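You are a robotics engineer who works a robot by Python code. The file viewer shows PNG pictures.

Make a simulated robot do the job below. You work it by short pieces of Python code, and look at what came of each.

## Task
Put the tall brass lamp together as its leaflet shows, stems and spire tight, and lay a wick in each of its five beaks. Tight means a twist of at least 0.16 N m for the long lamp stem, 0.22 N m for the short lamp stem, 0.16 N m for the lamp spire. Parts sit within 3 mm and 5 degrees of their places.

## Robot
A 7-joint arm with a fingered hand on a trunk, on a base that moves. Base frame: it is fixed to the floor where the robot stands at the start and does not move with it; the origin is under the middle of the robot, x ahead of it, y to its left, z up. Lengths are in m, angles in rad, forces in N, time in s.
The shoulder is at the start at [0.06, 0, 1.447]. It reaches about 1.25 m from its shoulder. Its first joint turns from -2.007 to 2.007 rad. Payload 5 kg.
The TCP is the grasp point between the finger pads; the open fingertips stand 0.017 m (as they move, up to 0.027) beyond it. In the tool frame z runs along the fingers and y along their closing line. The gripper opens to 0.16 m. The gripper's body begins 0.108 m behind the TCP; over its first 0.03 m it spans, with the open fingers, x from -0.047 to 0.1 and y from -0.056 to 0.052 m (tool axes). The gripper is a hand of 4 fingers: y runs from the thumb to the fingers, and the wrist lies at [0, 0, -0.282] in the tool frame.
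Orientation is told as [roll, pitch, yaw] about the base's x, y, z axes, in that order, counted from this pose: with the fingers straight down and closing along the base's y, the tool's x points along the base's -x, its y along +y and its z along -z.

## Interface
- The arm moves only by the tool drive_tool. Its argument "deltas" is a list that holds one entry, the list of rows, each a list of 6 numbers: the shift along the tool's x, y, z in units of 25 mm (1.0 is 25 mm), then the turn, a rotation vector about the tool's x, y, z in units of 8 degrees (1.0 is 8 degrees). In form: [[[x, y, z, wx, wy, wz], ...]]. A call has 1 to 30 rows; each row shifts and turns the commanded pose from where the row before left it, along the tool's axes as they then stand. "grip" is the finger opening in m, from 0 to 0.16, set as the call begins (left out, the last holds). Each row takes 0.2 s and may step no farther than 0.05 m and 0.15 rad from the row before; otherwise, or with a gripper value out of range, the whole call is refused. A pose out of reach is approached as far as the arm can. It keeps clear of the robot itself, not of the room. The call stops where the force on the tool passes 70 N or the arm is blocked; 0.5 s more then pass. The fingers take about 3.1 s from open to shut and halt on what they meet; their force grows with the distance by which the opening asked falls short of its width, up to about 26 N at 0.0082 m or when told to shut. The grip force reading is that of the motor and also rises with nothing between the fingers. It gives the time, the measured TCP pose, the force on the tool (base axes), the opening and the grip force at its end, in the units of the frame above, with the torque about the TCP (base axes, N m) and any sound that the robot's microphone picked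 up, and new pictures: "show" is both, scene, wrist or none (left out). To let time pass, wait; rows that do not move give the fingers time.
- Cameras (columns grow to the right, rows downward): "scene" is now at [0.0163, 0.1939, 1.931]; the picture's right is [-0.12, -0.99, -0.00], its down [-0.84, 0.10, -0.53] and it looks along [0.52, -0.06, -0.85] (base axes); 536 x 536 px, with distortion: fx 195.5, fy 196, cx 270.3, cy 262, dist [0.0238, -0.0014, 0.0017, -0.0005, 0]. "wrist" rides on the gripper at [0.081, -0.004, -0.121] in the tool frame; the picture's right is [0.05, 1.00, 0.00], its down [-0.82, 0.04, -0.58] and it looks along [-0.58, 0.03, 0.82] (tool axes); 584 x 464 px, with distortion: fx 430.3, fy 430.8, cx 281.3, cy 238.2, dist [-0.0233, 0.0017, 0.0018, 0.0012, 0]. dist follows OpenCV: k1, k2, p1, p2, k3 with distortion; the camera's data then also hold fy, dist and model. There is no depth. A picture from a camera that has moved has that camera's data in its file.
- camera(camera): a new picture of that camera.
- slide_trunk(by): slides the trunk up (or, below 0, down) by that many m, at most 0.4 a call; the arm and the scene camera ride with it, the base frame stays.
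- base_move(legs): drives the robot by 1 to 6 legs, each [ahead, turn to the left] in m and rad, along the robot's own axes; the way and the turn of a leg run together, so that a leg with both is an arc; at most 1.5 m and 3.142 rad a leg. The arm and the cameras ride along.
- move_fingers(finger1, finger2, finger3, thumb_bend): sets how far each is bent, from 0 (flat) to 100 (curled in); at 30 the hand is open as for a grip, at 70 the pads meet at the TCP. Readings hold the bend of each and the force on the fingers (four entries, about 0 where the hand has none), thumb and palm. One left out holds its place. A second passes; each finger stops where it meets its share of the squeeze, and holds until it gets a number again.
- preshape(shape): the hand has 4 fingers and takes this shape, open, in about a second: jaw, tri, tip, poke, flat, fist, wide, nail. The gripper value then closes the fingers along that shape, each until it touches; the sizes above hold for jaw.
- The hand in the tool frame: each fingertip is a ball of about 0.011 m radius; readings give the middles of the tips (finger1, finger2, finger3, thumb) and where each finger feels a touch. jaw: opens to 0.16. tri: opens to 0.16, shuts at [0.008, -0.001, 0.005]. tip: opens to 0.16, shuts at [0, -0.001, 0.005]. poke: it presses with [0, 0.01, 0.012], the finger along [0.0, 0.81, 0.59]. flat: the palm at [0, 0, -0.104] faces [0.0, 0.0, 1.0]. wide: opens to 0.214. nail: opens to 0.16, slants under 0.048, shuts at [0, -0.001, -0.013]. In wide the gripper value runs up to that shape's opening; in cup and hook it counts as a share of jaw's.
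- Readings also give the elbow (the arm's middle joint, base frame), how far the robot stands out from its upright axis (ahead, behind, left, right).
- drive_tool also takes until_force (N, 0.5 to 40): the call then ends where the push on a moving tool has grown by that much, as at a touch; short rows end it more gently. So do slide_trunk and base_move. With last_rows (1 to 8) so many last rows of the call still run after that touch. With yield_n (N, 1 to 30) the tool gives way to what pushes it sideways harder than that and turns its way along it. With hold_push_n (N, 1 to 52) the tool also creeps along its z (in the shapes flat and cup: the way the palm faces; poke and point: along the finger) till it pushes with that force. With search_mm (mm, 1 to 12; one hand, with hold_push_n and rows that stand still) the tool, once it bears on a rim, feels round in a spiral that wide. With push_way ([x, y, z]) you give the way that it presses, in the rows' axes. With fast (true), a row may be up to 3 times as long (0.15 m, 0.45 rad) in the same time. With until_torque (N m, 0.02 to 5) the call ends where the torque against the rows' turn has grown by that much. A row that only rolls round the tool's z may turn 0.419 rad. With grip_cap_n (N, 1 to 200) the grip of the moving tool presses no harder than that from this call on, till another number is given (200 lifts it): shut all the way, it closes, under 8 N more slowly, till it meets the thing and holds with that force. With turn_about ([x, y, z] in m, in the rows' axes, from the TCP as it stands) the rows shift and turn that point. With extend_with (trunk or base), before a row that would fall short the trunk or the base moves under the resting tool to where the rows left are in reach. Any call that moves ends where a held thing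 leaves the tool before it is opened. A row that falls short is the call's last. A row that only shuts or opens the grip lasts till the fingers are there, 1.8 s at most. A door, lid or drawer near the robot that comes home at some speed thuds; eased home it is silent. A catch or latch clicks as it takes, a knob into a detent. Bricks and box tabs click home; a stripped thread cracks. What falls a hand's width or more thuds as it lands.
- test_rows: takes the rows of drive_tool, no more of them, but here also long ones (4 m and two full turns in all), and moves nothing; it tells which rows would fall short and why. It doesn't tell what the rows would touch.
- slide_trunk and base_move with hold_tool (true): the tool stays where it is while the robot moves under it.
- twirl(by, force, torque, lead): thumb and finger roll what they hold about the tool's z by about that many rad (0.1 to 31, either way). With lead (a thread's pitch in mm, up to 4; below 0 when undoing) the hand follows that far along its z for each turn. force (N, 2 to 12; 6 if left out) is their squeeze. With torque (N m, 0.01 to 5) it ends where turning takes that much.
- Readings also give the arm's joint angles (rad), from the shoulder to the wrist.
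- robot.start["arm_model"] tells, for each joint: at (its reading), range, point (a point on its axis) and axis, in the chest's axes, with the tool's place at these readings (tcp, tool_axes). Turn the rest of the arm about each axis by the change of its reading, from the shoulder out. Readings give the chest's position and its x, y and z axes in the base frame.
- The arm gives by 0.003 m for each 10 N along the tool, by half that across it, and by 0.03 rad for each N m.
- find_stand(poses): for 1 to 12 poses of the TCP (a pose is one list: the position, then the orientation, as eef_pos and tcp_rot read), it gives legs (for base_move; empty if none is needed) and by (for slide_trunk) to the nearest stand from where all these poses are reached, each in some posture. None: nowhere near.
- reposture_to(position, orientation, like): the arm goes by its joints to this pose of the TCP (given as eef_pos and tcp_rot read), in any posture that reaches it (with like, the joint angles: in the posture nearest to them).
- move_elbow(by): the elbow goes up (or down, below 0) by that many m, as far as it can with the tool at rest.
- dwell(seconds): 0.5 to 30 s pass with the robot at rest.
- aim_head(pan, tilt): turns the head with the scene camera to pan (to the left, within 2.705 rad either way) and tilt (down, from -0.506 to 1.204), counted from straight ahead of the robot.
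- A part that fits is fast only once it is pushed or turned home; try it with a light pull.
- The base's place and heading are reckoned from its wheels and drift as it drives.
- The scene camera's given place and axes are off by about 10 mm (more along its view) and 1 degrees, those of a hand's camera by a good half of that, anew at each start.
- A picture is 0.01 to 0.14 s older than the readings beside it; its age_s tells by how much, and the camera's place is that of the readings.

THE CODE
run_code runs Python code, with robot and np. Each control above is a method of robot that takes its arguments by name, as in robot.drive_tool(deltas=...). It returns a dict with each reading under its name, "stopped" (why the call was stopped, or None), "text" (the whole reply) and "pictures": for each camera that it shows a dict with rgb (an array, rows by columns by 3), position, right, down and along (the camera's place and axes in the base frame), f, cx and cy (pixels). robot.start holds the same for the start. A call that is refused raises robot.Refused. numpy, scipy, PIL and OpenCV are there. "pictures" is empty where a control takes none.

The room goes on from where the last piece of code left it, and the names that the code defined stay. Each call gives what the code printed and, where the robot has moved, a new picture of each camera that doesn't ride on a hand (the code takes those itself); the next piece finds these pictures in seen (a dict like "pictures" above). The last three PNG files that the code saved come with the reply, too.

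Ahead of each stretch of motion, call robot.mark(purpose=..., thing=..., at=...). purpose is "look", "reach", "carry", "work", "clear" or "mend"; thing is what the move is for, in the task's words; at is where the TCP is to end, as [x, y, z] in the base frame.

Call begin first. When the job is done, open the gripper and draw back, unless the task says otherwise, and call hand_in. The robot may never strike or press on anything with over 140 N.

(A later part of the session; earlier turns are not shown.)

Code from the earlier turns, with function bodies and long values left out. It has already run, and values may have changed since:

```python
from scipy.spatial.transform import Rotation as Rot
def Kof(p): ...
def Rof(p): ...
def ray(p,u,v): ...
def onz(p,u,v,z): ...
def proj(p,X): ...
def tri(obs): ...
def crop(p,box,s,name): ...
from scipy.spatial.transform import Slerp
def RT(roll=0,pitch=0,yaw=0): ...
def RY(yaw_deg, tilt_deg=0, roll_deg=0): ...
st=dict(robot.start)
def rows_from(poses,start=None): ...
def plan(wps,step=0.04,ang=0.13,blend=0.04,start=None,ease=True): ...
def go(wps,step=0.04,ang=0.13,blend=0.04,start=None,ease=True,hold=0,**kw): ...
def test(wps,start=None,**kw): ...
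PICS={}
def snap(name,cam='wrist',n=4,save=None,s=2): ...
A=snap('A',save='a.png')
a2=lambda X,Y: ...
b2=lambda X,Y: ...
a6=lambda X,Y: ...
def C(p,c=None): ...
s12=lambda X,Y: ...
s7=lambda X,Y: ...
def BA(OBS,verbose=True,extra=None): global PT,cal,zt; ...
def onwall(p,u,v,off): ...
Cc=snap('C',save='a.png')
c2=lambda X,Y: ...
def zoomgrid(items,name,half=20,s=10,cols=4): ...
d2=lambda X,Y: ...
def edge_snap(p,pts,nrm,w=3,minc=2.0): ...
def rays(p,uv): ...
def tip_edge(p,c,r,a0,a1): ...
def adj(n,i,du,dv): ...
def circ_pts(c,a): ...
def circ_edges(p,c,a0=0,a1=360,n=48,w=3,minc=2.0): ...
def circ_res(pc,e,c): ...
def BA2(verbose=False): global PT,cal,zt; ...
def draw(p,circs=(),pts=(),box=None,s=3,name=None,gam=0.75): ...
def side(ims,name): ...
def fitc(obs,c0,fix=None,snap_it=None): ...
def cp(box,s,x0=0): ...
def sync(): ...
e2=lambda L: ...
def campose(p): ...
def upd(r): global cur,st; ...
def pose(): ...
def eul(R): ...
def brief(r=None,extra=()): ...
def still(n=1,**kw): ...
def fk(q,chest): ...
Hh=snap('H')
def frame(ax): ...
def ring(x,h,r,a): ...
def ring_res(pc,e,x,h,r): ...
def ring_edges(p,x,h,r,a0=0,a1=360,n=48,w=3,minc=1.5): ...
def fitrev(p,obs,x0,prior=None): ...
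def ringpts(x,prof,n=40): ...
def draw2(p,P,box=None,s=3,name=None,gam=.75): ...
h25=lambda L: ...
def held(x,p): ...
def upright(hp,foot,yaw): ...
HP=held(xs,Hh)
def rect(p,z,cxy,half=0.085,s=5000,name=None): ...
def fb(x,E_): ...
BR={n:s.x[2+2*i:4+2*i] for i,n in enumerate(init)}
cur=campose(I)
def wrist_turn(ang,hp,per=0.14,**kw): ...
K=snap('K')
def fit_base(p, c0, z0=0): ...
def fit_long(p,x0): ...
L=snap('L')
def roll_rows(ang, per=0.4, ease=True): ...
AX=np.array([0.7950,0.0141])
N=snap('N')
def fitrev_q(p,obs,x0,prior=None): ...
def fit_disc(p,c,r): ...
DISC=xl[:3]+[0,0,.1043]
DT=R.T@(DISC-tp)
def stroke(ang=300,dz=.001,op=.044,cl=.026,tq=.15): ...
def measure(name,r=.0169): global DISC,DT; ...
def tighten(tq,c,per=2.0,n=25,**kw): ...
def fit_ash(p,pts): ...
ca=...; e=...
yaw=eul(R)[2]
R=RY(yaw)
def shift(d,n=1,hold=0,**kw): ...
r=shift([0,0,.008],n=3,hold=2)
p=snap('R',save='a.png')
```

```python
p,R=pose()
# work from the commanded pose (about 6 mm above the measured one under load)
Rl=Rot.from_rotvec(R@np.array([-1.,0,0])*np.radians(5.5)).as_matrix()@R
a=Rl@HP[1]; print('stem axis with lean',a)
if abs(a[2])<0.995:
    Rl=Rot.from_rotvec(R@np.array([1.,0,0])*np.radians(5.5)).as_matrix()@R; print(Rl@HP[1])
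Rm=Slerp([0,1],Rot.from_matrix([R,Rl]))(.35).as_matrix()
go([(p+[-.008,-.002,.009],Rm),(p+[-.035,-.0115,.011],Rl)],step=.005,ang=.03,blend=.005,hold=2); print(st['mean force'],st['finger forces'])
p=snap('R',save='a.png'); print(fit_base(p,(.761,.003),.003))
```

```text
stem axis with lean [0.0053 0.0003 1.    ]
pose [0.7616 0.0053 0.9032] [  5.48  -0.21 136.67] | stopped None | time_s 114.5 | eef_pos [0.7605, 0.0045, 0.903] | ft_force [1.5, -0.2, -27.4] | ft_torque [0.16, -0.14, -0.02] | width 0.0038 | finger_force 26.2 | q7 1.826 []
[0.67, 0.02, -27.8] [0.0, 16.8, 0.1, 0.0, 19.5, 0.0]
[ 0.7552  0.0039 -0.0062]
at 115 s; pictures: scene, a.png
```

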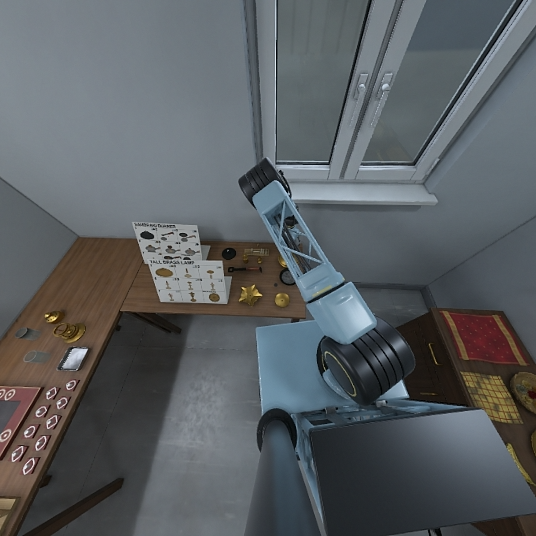

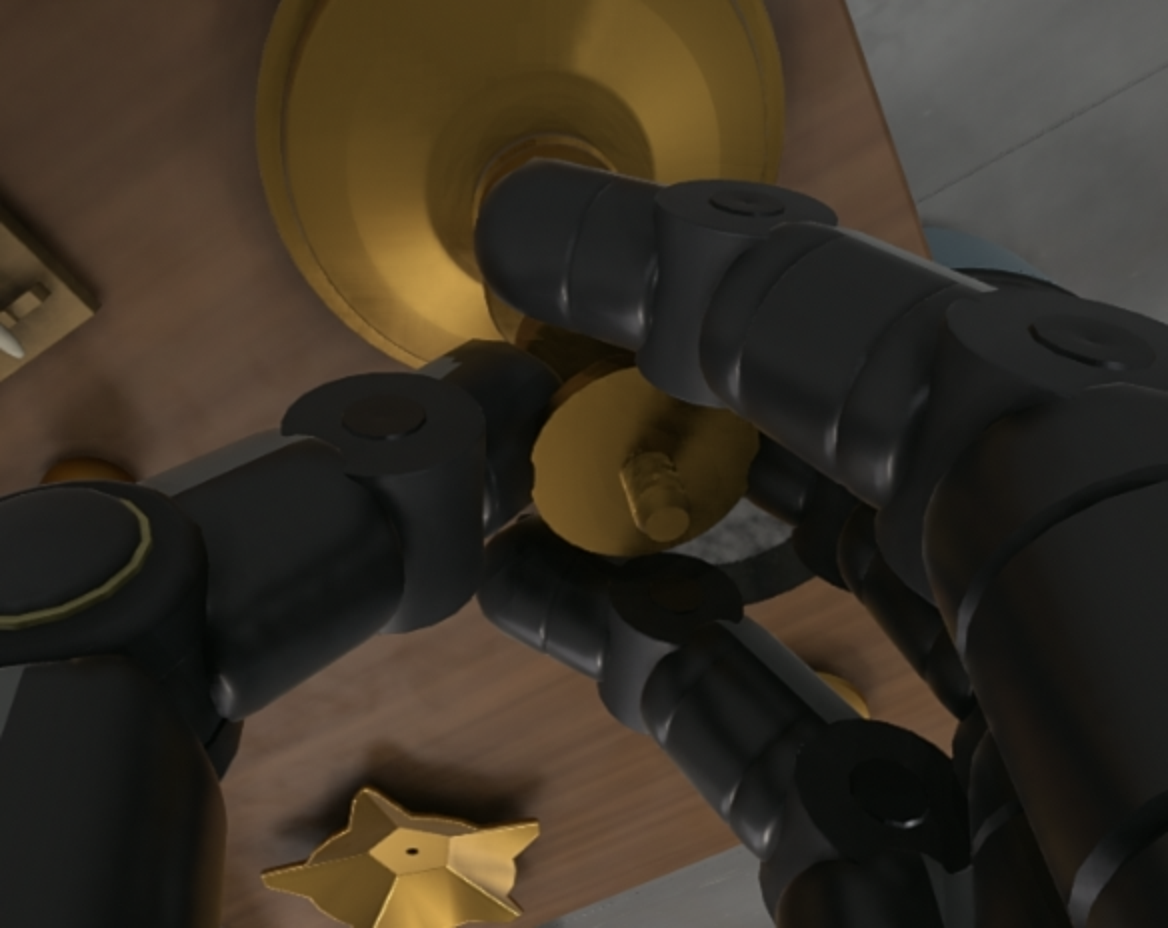

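```python
r=shift([0,0,-.028],n=8,until_force=25)
p=snap('R',save='a.png'); print(fit_base(p,(.759,.003),-.002))
```

```text
pose [0.7634 0.0053 0.8842] [  6.12   0.01 136.78] | stopped None | time_s 116.6 | eef_pos [0.7628, 0.0055, 0.8843] | ft_force [-0.7, 3.8, -5.9] | ft_torque [-0.16, 0.12, -0.05] | width 0.0025 | finger_force 26.2 | finger forces [0.0, 16.7, 0.1, 0.0, 18.9, 0.0] | mean force None | q7 1.843 []
[ 0.7564  0.0032 -0.007 ]
at 117 s; pictures: scene, a.png
```

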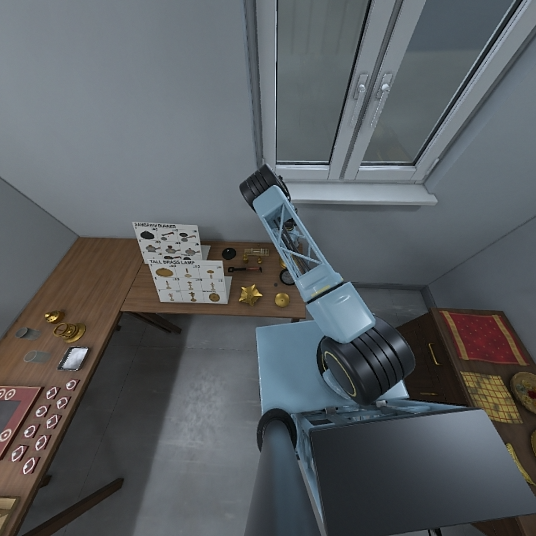

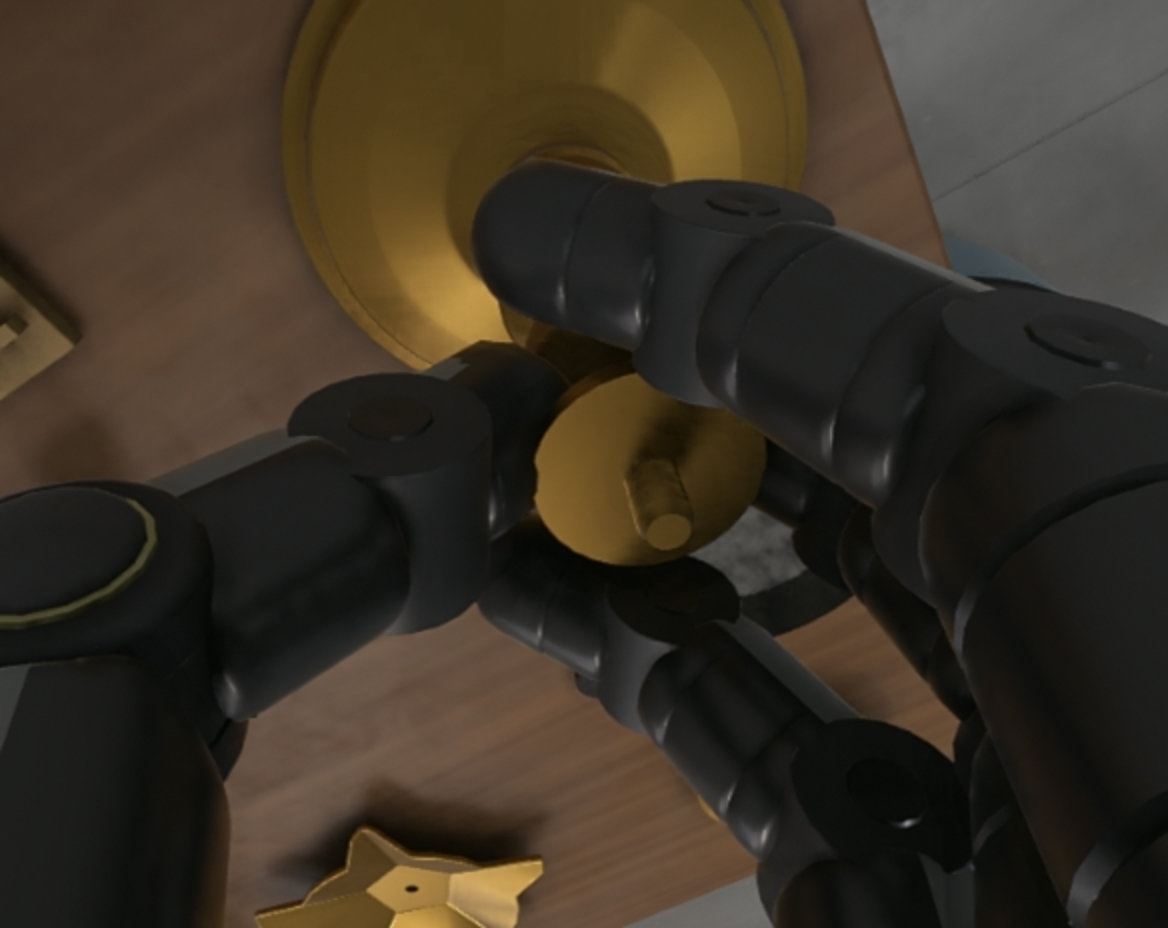

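```python
robot.mark(purpose='clear',thing='lamp base with the long stem',at=[0.74,0.01,0.94])
r=still(1,grip=0.06)
T=snap('T',save='a.png')
x2=lambda L:[(X/2-.5,Y/2-.5) for X,Y in L]
cd,e=fitc([(A,x2([(494,92),(530,165),(586,187),(650,160),(680,92),(640,5),(530,12)])),(N,x2([(570,832),(600,868),(660,885),(725,866),(750,832)]))],[.468,.091,.755,.047]); print(cd,e)
for _ in range(2):
    cd,e=fitc([(A,circ_edges(A,cd,w=2)),(N,circ_edges(N,cd,90,270,w=2)),(PICS['O'],circ_edges(PICS['O'],cd,90,270,w=2))],cd); print(cd,e)
print('hole',tri([(C(A),*x2([(586,91)])[0]),(C(N),*x2([(658,820)])[0]),(C(L),*h25([(280,1045)])[0]),(C(K),*h25([(276,1026)])[0])]))
side([draw(A,[cd],box=(235,0,350,105),s=6),draw(N,[cd],box=(275,375,385,450),s=8)],'b.png')
side([draw(A,box=(395,30,560,185),s=6),draw(N,box=(65,370,215,464),s=6)],'c.png')
```

```text
pose [0.7636 0.006  0.8862] [  5.52   0.05 136.74] | stopped None | time_s 121.0 | eef_pos [0.7634, 0.0066, 0.8867] | ft_force [0.1, 0.4, 0.6] | ft_torque [0.04, 0.0, 0.03] | width 0.0598 | finger_force 0.0 | q7 1.836 []
[0.4694 0.0919 0.7503 0.0459] 0.2999131249367383
[0.4699 0.0913 0.7522 0.0455] 0.15382218386264043
[0.4697 0.0912 0.7532 0.0455] 0.22746818599212695
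hole (array([0.4697, 0.0923, 0.7441]), [0.0013820818200167384, 0.001594361473269013, 0.0010940306739498106, 0.0002295664063758244])
at 121 s; pictures: scene, a.png, b.png, c.png
```

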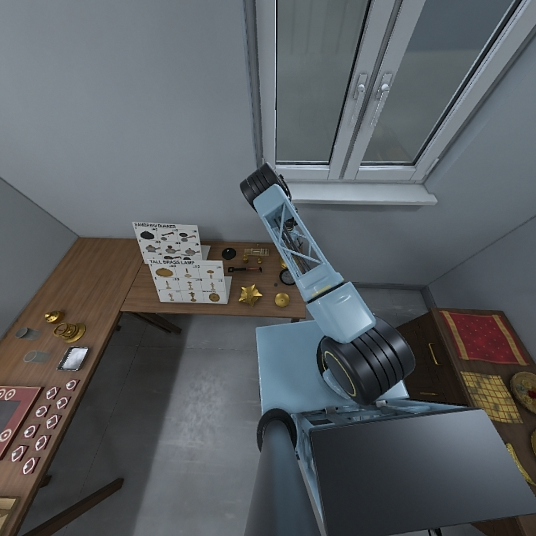

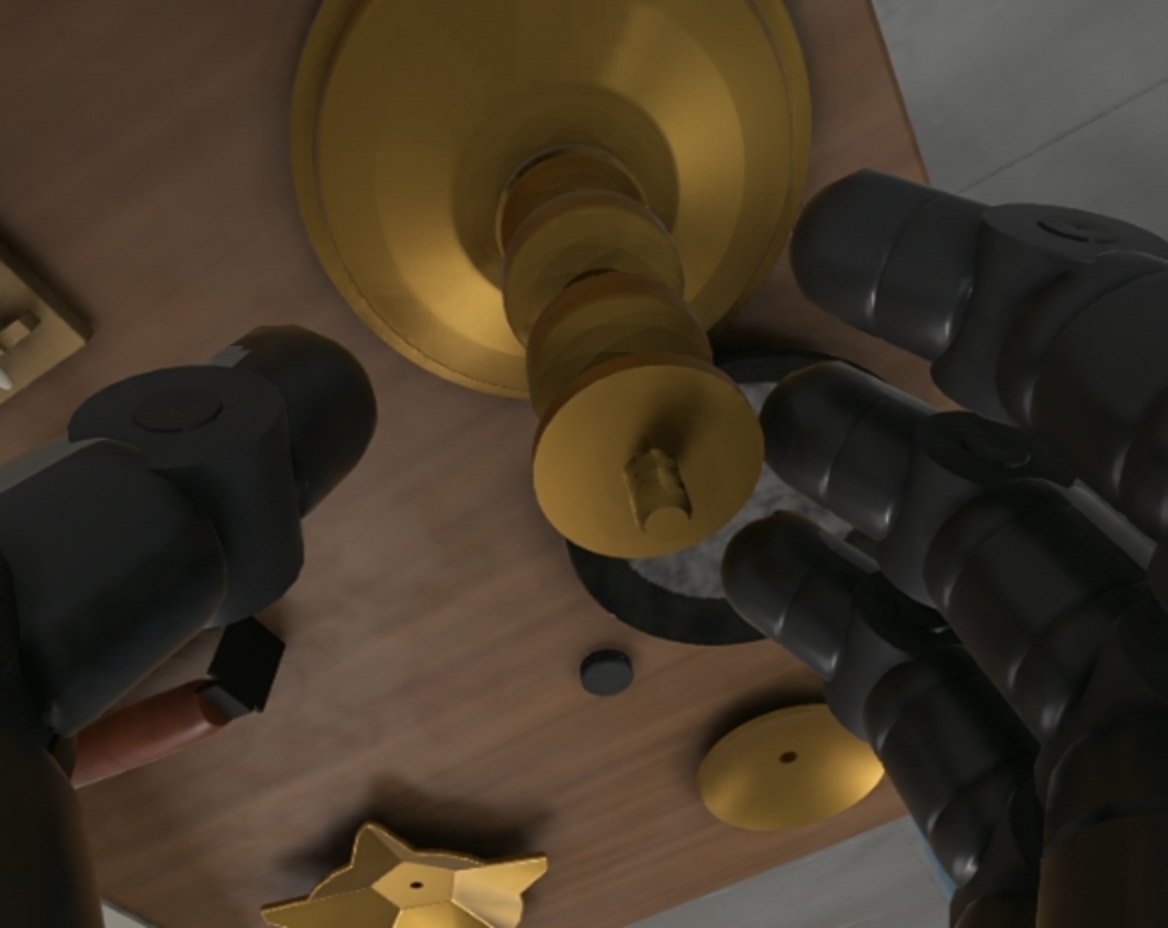

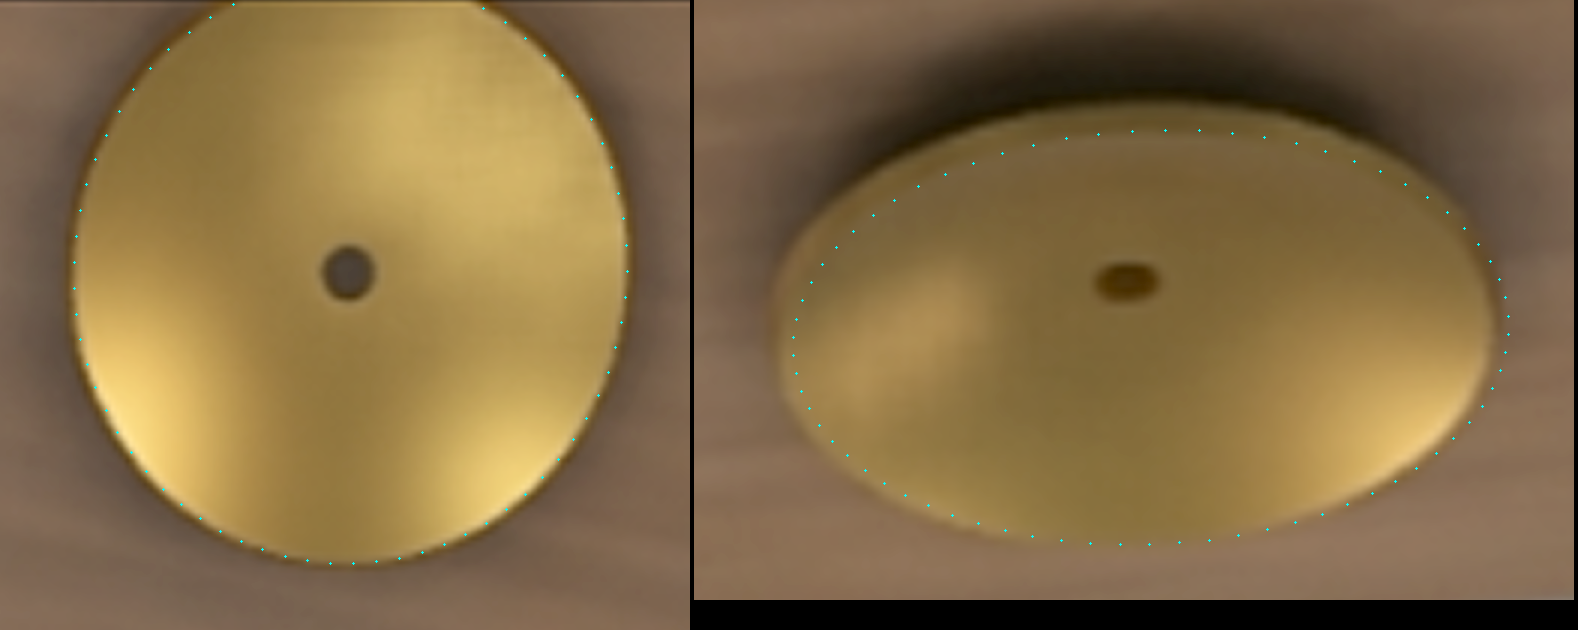

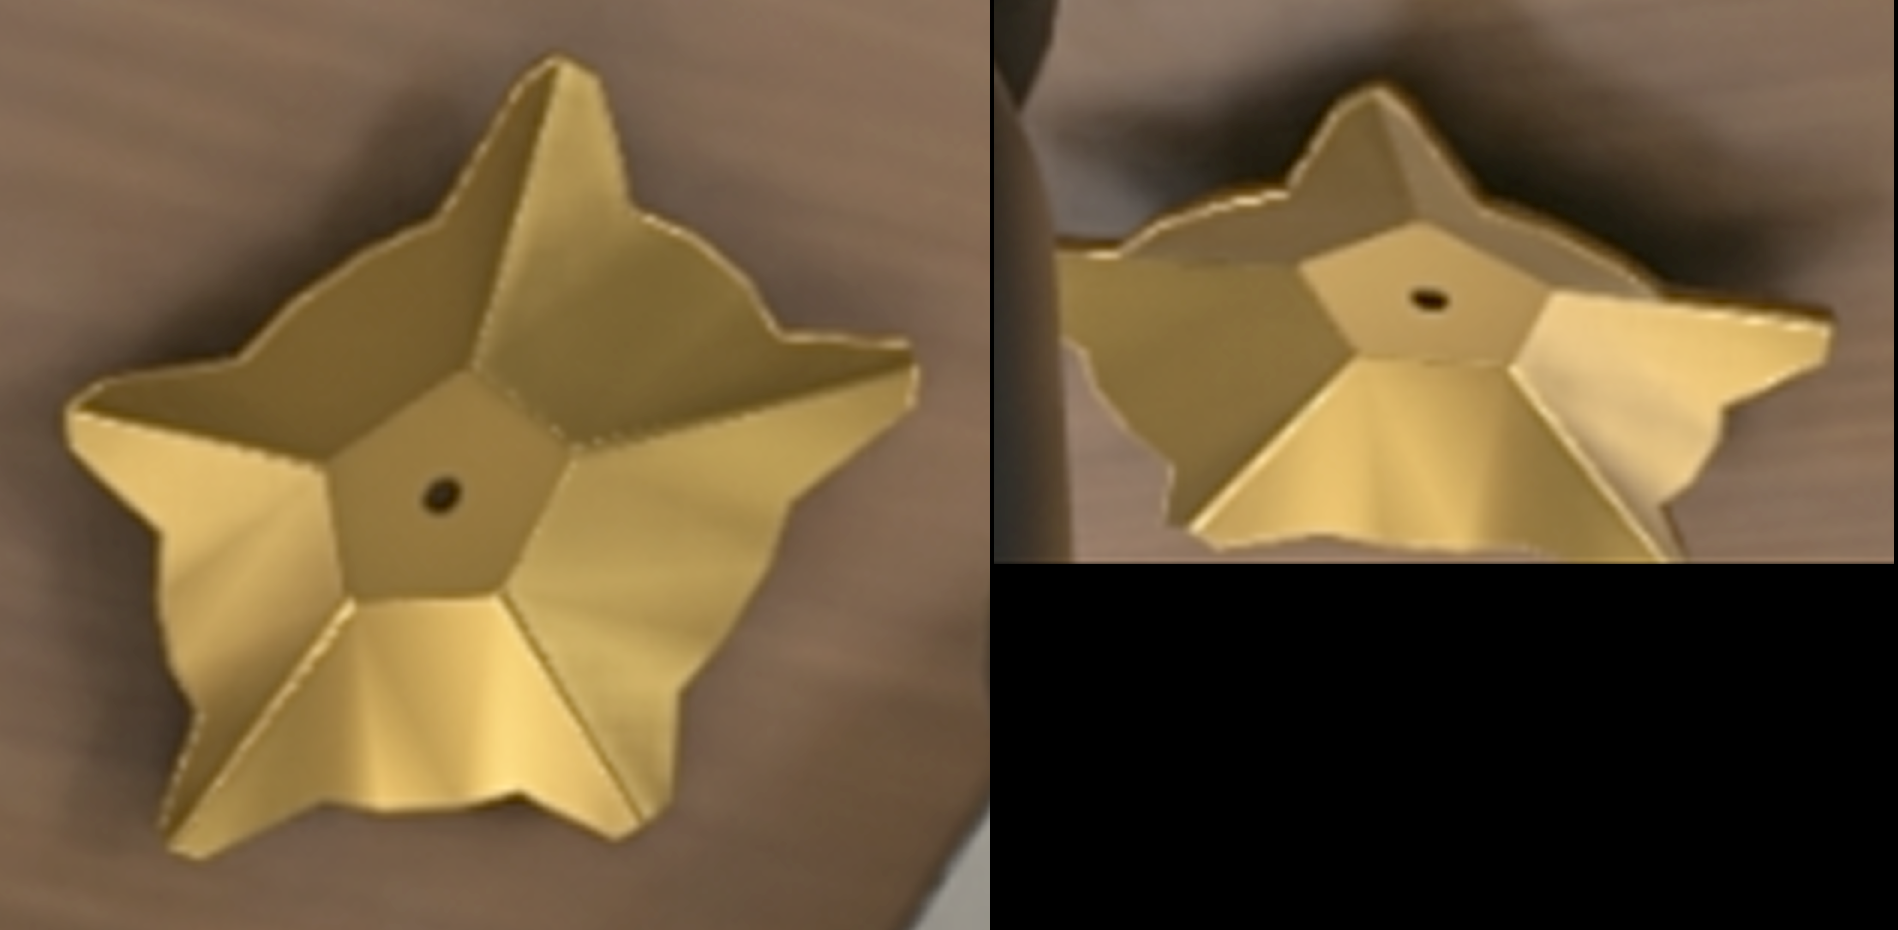

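```python
tp,R=campose(T)
d0=onz(C(T),*x2([(648,462)])[0],.8935); d=fit_disc(T,d0,.0169); print('disc',d,'base',fit_base(T,d[:2],-.002)); LAMP=d[:2].copy()
robot.mark(purpose='reach',thing='drip dish',at=[0.4697,0.0915,0.758])
p,R=pose()
go([(p+[-.002,-.003,.05],RY(140)),((0.62,0.05,0.93),RY(195)),((0.4697,0.0915,0.87),RY(250)),((0.4697,0.0915,0.80),RY(260))],grip=0.118,ang=.14,blend=.035)
U=snap('U'); du=fit_disc(U,cd[:3],.0457); print('dish',du)
draw(U,[[*du,.0457]],s=2,name='a.png');
```

```text
disc [ 0.7553 -0.0021  0.8936] base [ 0.7574 -0.0024 -0.0025]
pose [0.4663 0.0895 0.79  ] [  -0.17   -0.01 -100.13] | stopped None | time_s 125.2 | eef_pos [0.4653, 0.089, 0.7905] | ft_force [-0.5, 0.2, 0.1] | ft_torque [0.01, 0.01, -0.01] | width 0.1172 | finger_force 0.1 | q7 0.328 []
dish [0.468  0.09   0.7515]
at 125 s; pictures: scene, a.png
```

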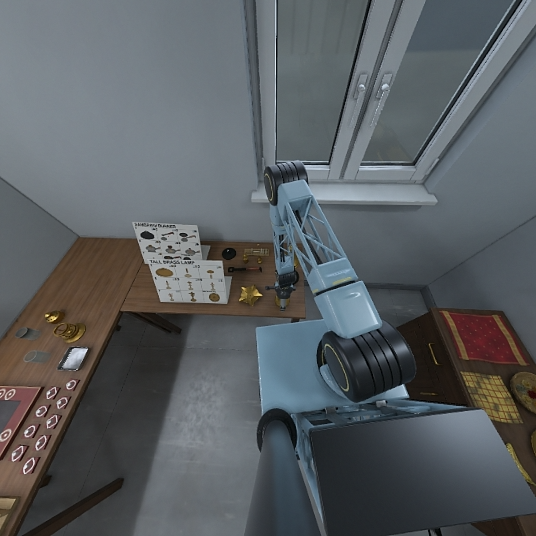

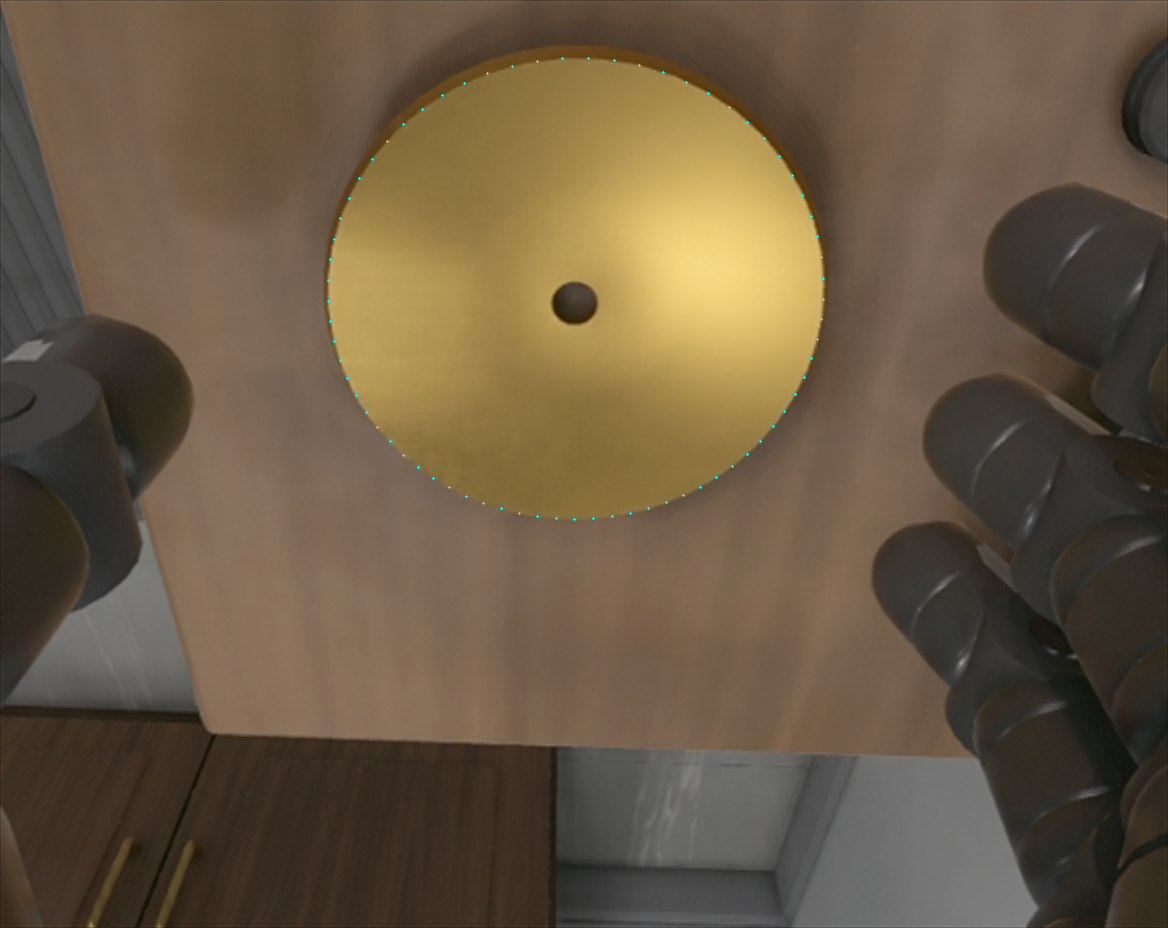

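```python
cur=campose(U); R=RY(-100); c=np.r_[du[:2],0]+R@[.0007,0,0]
go([((c[0],c[1],0.768),R)],step=.012,ease=False,grip=0.108)
p,_=pose(); r=shift([0,0,-.016],n=6,until_force=3)
print(r['fingertips'])
```

```text
pose [0.4694 0.0889 0.7685] [ -0.07   0.07 -99.73] | stopped None | time_s 126.1 | eef_pos [0.4694, 0.0896, 0.7678] | ft_force [-1.0, 0.3, -0.6] | ft_torque [0.01, -0.01, -0.01] | width 0.1087 | finger_force 0.0 | q7 0.323 []
pose [0.4662 0.0902 0.7578] [  0.06   0.03 -99.72] | stopped stopped in row 5: the force on the tool changed by as much as was asked; the commanded pose now lies on the row's line, as far along as the tool got | time_s 127.6 | eef_pos [0.4666, 0.0904, 0.7589] | ft_force [0.6, 0.2, 1.0] | ft_torque [-0.04, -0.08, 0.03] | width 0.1081 | finger_force 0.1 | finger forces [0.2, 0.2, 0.4, 0.0, 0.0, 0.0] | mean force None | q7 0.323 []
[[0.0303, 0.0642, 0.0068], [-0.0002, 0.0644, 0.006], [-0.0297, 0.065, 0.0058], [-0.0004, -0.065, 0.0043]]
at 128 s; pictures: scene
```

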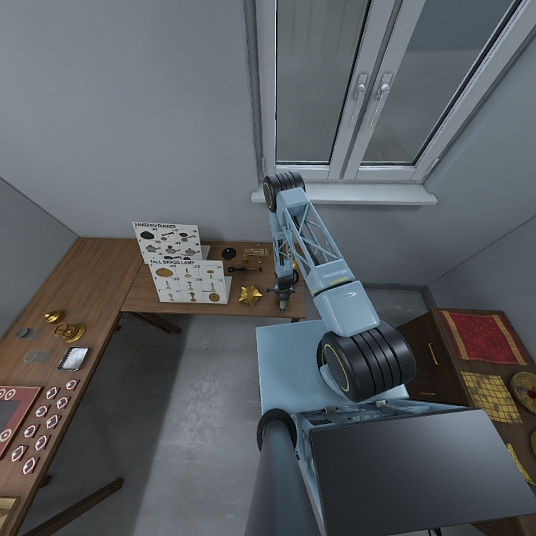

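```python
r=shift([.0015,0,.0006],n=1,hold=6,grip=0.06,grip_cap_n=16); print(r.get('touch'))
V=snap('V'); dv=fit_disc(V,du,.0457); tp,R=campose(V); print(dv,R.T@(dv-tp))
draw(V,[[*dv,.0457]],s=2,name='a.png');
```

```text
pose [0.4707 0.091  0.7601] [ -0.24   0.12 -99.77] | stopped None | time_s 129.4 | eef_pos [0.4686, 0.0892, 0.7605] | ft_force [-0.4, 0.9, 2.3] | ft_torque [0.02, 0.13, -0.03] | width 0.0778 | finger_force 16.5 | finger forces [3.1, 8.4, 2.7, 0.1, 14.7, 0.0] | mean force [-0.58, 0.17, 0.73] | q7 0.323 []
[[0.0257, 0.0356, 0.0083], [0.0002, 0.0442, 0.0071], [-0.0259, 0.0343, 0.0079], [-0.0006, -0.0471, 0.0081]]
[0.4689 0.0899 0.7519] [-0.0014 -0.0016  0.0082]
at 129 s; pictures: scene, a.png
```

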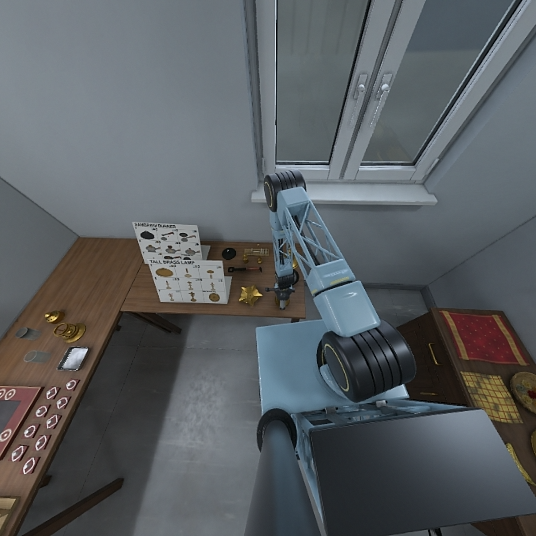

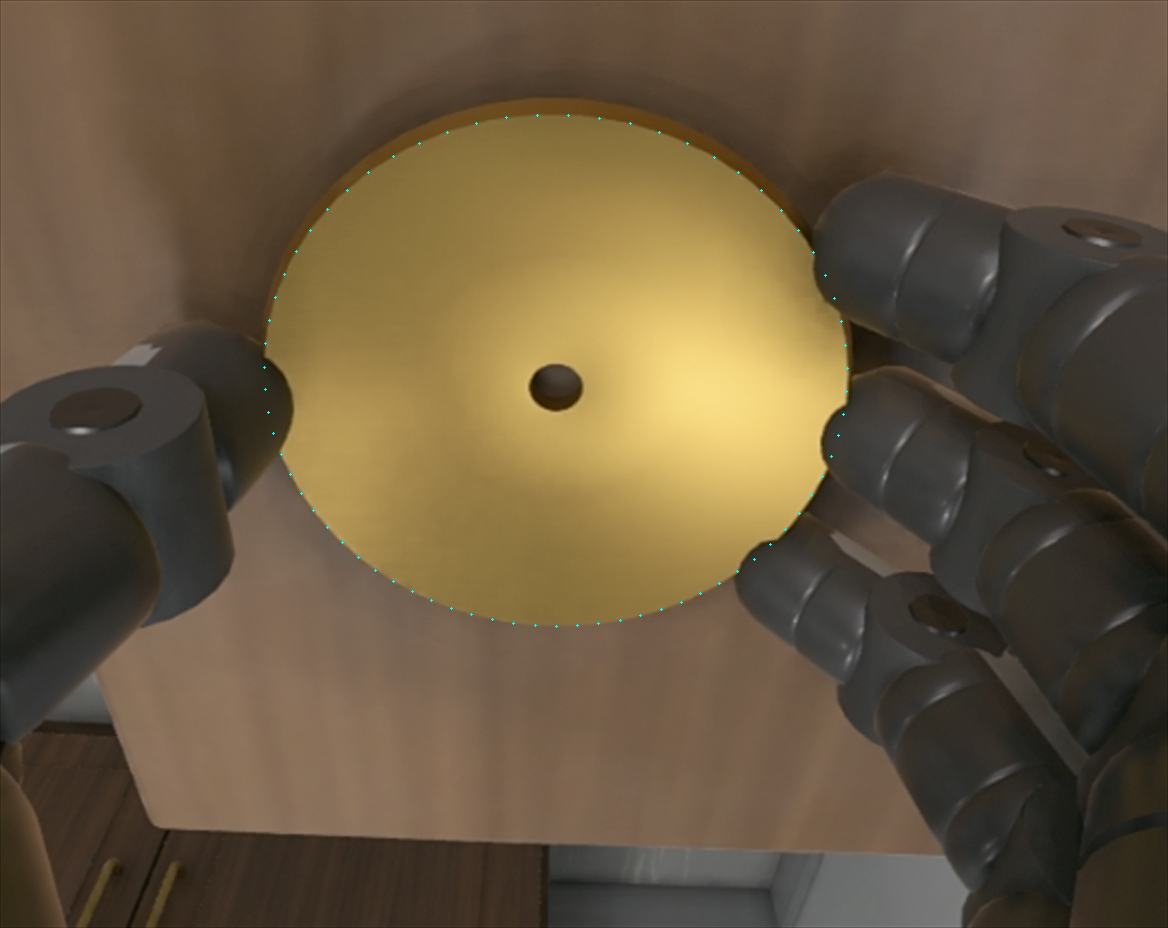

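```python
r=shift([0,0,-.0026],n=2,hold=1,grip=0.06,grip_cap_n=3)
r=still(2,grip=0.06,grip_cap_n=14); print(r.get('touch'),r['finger forces'])
V=snap('V'); dv=fit_disc(V,dv,.0457); tp,R=campose(V); print(dv,R.T@(dv-tp))
```

```text
pose [0.4708 0.0908 0.7608] [ -0.36  -0.05 -99.72] | stopped None | time_s 130.4 | eef_pos [0.4712, 0.0903, 0.7601] | ft_force [0.5, 0.0, 6.7] | ft_torque [0.01, 0.1, 0.03] | width 0.0793 | finger_force 3.1 | finger forces [1.0, 4.0, 1.6, 0.0, 6.3, 0.1] | mean force None | q7 0.321 []
pose [0.4706 0.0909 0.7603] [ -0.4   -0.04 -99.72] | stopped None | time_s 131.1 | eef_pos [0.4709, 0.0904, 0.7597] | ft_force [1.0, 0.2, 6.4] | ft_torque [0.07, 0.15, 0.01] | width 0.0784 | finger_force 13.9 | q7 0.321 []
[[0.0265, 0.0352, 0.0068], [-0.0002, 0.0444, 0.0066], [-0.0267, 0.0354, 0.0068], [-0.0005, -0.0473, 0.0069]] [2.7, 8.1, 2.6, 0.0, 14.1, 0.0]
[0.4687 0.0897 0.7534] [-0.0015 -0.0017  0.007 ]
at 131 s; pictures: scene
```

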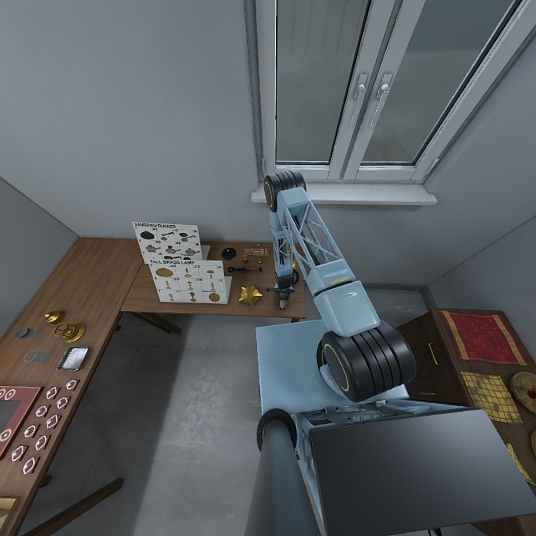

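```python
LAMP=np.array([0.7562,-0.0024])
robot.mark(purpose='carry',thing='drip dish',at=[LAMP[0],LAMP[1],0.912])
p,R=pose(); R2=RY(-10); tg=np.r_[LAMP,0.945]-R2@[-.0007,-.0017,0]
go([(p+[0,0,.06],RY(-95)),((0.62,0.045,0.955),RY(-45)),(tg,R2)],step=.035,blend=.05,hold=2); print(st['mean force'],st.get('touch'))
W=snap('W'); tp,R=campose(W)
xd=np.r_[tp+R@[-.0015,-.0017,.007],0,0]
for w_ in (4,2): xd=fitrev_q(W,[(0,.0457,ring_edges(W,xd,0,.0457,n=90,w=w_))],xd)
print(xd,R.T@(xd[:3]-tp),'base',fit_base(W,LAMP,-.002))
draw2(W,np.vstack([ringpts(xd,[(0,.0457)]),circ_pts([*LAMP,BR['rim'][0]-.002,BR['rim'][1]],np.linspace(0,6.28,80)),circ_pts([*LAMP,.9065,.003],np.linspace(0,6.28,20))]),s=2.5,name='a.png');
```

```text
pose [0.4726 0.0886 0.7935] [  0.49   0.11 -96.45] | stopped stopped in row 4: the held thing left the tool; the commanded pose is now the measured one | time_s 132.2 | eef_pos [0.4714, 0.0882, 0.7928] | ft_force [0.1, -0.2, 0.6] | ft_torque [0.0, 0.01, -0.01] | width 0.0591 | finger_force 0.1 | q7 0.293 []
Traceback (most recent call last):
  File "code45", line 5, in <module>
    go([(p+[0,0,.06],RY(-95)),((0.62,0.045,0.955),RY(-45)),(tg,R2)],step=.035,blend=.05,hold=2); print(st['mean force'],st.get('touch'))
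                                                                                                       ~~^^^^^^^^^^^^^^
KeyError: 'mean force'
at 132 s; pictures: scene
```

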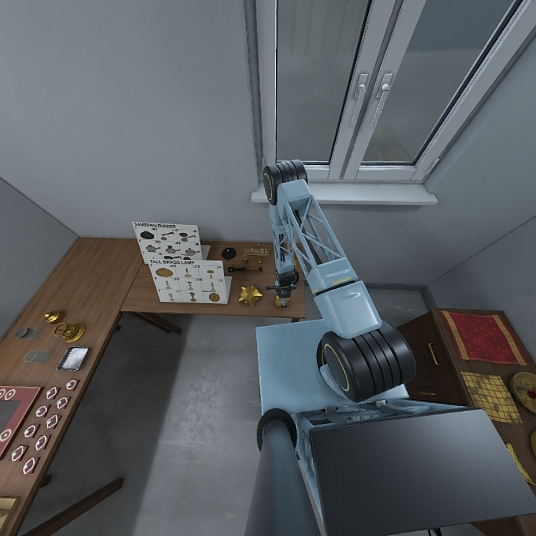

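```python
print(st['text'])
W=snap('W'); dw=fit_disc(W,dv,.0457); print(dw); draw(W,[[*dw,.0457]],s=2,name='a.png');
```

```text
time_s: 132.2
eef_pos: [0.4714, 0.0882, 0.7928]
tcp_rot: [0.008, 0.002, -1.684]
ft_force: [0.1, -0.2, 0.6]
ft_torque: [0.0, 0.01, -0.01]
width: 0.0591
finger_force: 0.1
shape: jaw
bend: [55.0, 55.0, 55.0, 55.0]
finger forces: [0.0, 0.0, 0.1, 0.0, 0.1, 0.1]
fingertips: [[0.0298, 0.0394, 0.0066], [0.0, 0.0401, 0.0056], [-0.0297, 0.0405, 0.0071], [-0.0005, -0.0419, 0.0048]]
joint angles: [-0.202, 1.307, 0.007, 2.091, 0.026, -0.265, 0.293]
elbow: [0.5419, 0.0988, 1.5308]
joints allow a turn about the tool's z of: [4.363, -4.189]
trunk travel left (down, up): [-0.798, 0.192]
robot x, y, heading: [-0.0013, 0.0033, -0.001]
stands out: [0.623, 0.31, 0.35, 0.35]
chest position: [-0.0011, -0.0006, 1.4426]
chest axes: [[1.0, 0.0, 0.0], [0.0, 1.0, -0.0001], [0.0, 0.0001, 1.0]]
head pan, tilt: [-0.12, 1.014]
stopped in row 4: the held thing left the tool; the commanded pose is now the measured one
[0.4696 0.0889 0.7514]
at 132 s; pictures: a.png
```

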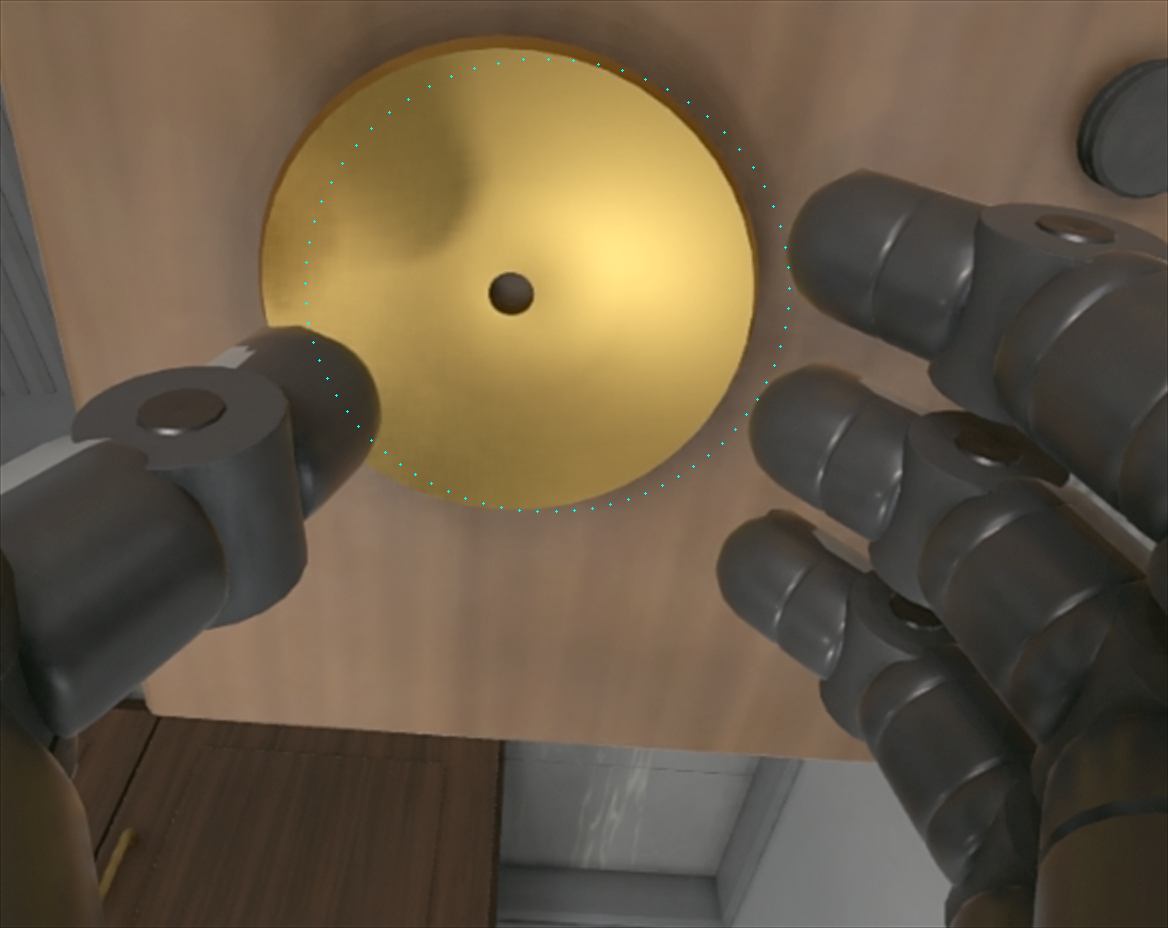

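```python
d0=onz(C(W),*x2([(511,293)])[0],.7435); dw=fit_disc(W,np.r_[d0[:2],.752],.0457); print(dw)
robot.mark(purpose='mend',thing='drip dish',at=[dw[0],dw[1],0.757])
R=RY(-97); Rr=R@Rot.from_euler('x',-0.7,degrees=True).as_matrix()
if (Rr@[0,-1,0])[2]>0: Rr=R@Rot.from_euler('x',0.7,degrees=True).as_matrix()
print('thumb side dz',(Rr@[0,-.05,0])[2])
c=np.r_[dw[:2],0]+R@[.0007,0,0]
go([((c[0],c[1],0.790),Rr)],grip=0.106,ease=False,hold=3)
go([((c[0],c[1],0.765),Rr)],step=.012,ease=False)
r=shift([0,0,-.012],n=5,until_force=4); print(r['fingertips'])
X_=snap('X'); dx=fit_disc(X_,dw,.0457); tp,R=campose(X_); print(dx,R.T@(dx-tp))
draw(X_,[[*dx,.0457]],s=2,name='a.png');
```

```text
[0.4625 0.091  0.7528]
thumb side dz -0.0006108500417623583
pose [0.4617 0.0923 0.7888] [  0.55   0.18 -96.95] | stopped None | time_s 133.4 | eef_pos [0.4615, 0.0905, 0.7895] | ft_force [-0.6, -0.2, 0.3] | ft_torque [0.0, 0.0, -0.01] | width 0.1026 | finger_force 0.1 | q7 0.3 []
pose [0.462  0.0923 0.7668] [  0.93  -0.36 -97.5 ] | stopped None | time_s 134.1 | eef_pos [0.4608, 0.0928, 0.7662] | ft_force [0.6, 0.4, 0.5] | ft_torque [-0.03, -0.01, -0.02] | width 0.1035 | finger_force 0.1 | q7 0.307 []
pose [0.4625 0.092  0.7585] [  0.85  -0.38 -97.58] | stopped stopped in row 5: the force on the tool changed by as much as was asked; the commanded pose now lies on the row's line, as far along as the tool got | time_s 135.6 | eef_pos [0.4615, 0.0913, 0.7579] | ft_force [0.2, -0.1, 0.7] | ft_torque [0.04, 0.03, -0.03] | width 0.1036 | finger_force 0.1 | finger forces [0.1, 0.0, 0.0, 0.1, 0.6, 0.0] | mean force None | q7 0.305 []
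[[0.0288, 0.0624, 0.0077], [0.0001, 0.0631, 0.0058], [-0.0305, 0.0626, 0.0071], [0.0, -0.0664, 0.004]]
[0.4624 0.0917 0.7527] [-0.0003 -0.0001  0.0058]
at 136 s; pictures: scene, a.png
```

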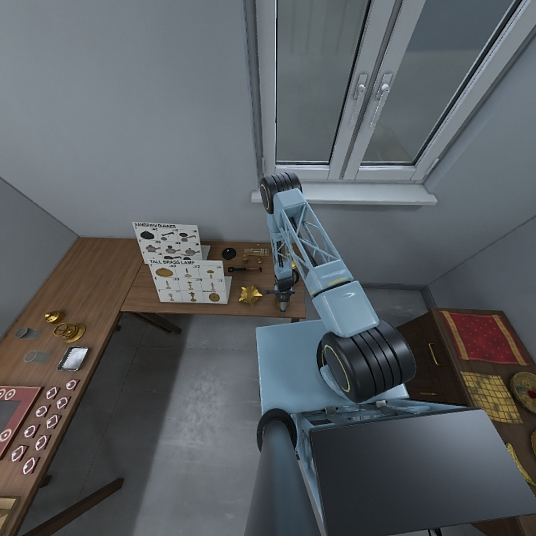

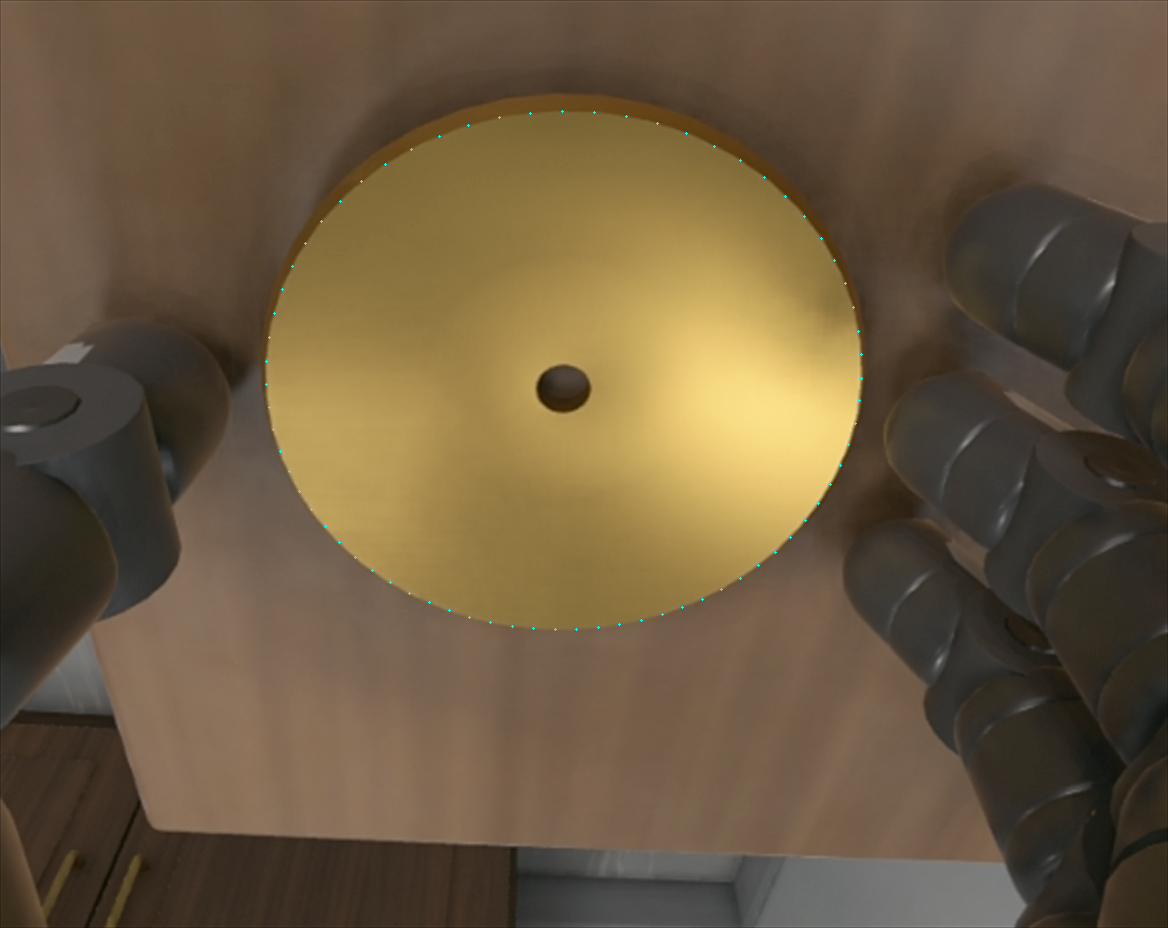

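```python
r=still(7,grip=0.0,grip_cap_n=8,hold_push_n=4); print(r['finger forces'],r.get('touch'),r['fingertips'])
r=shift([0,0,.016],n=4,hold=3); print(r.get('touch'))
Y=snap('Y'); tp,R=campose(Y)
xd=np.r_[tp+R@[-.0005,-.001,.0058],0,0]
for w_ in (5,3,2): xd=fitrev_q(Y,[(0,.0457,ring_edges(Y,xd,0,.0457,n=90,w=w_))],xd)
print(xd,R.T@(xd[:3]-tp))
draw2(Y,ringpts(xd,[(0,.0457)],80),s=2,name='a.png');
```

```text
pose [0.463  0.0909 0.7588] [  0.94  -0.33 -97.52] | stopped None | time_s 138.1 | eef_pos [0.4632, 0.0907, 0.7597] | ft_force [0.3, 0.7, 6.1] | ft_torque [0.07, 0.08, 0.0] | width 0.0821 | finger_force 7.9 | q7 0.304 []
[3.0, 0.6, 2.0, 0.0, 5.2, 0.1] [[0.0305, 0.0424, 0.0145], [0.0001, 0.0428, 0.0068], [-0.0248, 0.0392, 0.0133], [0.0031, -0.0609, 0.013]] [[0.0295, 0.045, 0.0066], [-0.0005, 0.0531, 0.0057], [-0.0302, 0.0432, 0.0082], [-0.0006, -0.0591, 0.0042]]
pose [0.4641 0.0902 0.772 ] [  1.05  -0.42 -97.58] | stopped None | time_s 139.6 | eef_pos [0.4627, 0.0902, 0.7715] | ft_force [0.7, 1.6, -2.6] | ft_torque [0.02, 0.0, 0.0] | width 0.0803 | finger_force 8.3 | finger forces [3.0, 1.7, 2.6, 0.1, 6.9, 0.0] | mean force [0.12, -0.16, -2.5] | q7 0.304 []
[[0.0263, 0.0361, 0.0076], [-0.0001, 0.0431, 0.0061], [-0.0256, 0.0348, 0.0069], [-0.0002, -0.0487, 0.005]]
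[ 0.4623  0.0899  0.7654 -0.0012 -0.0009] [-0.0005 -0.0018  0.0066]
at 140 s; pictures: scene, a.png
```

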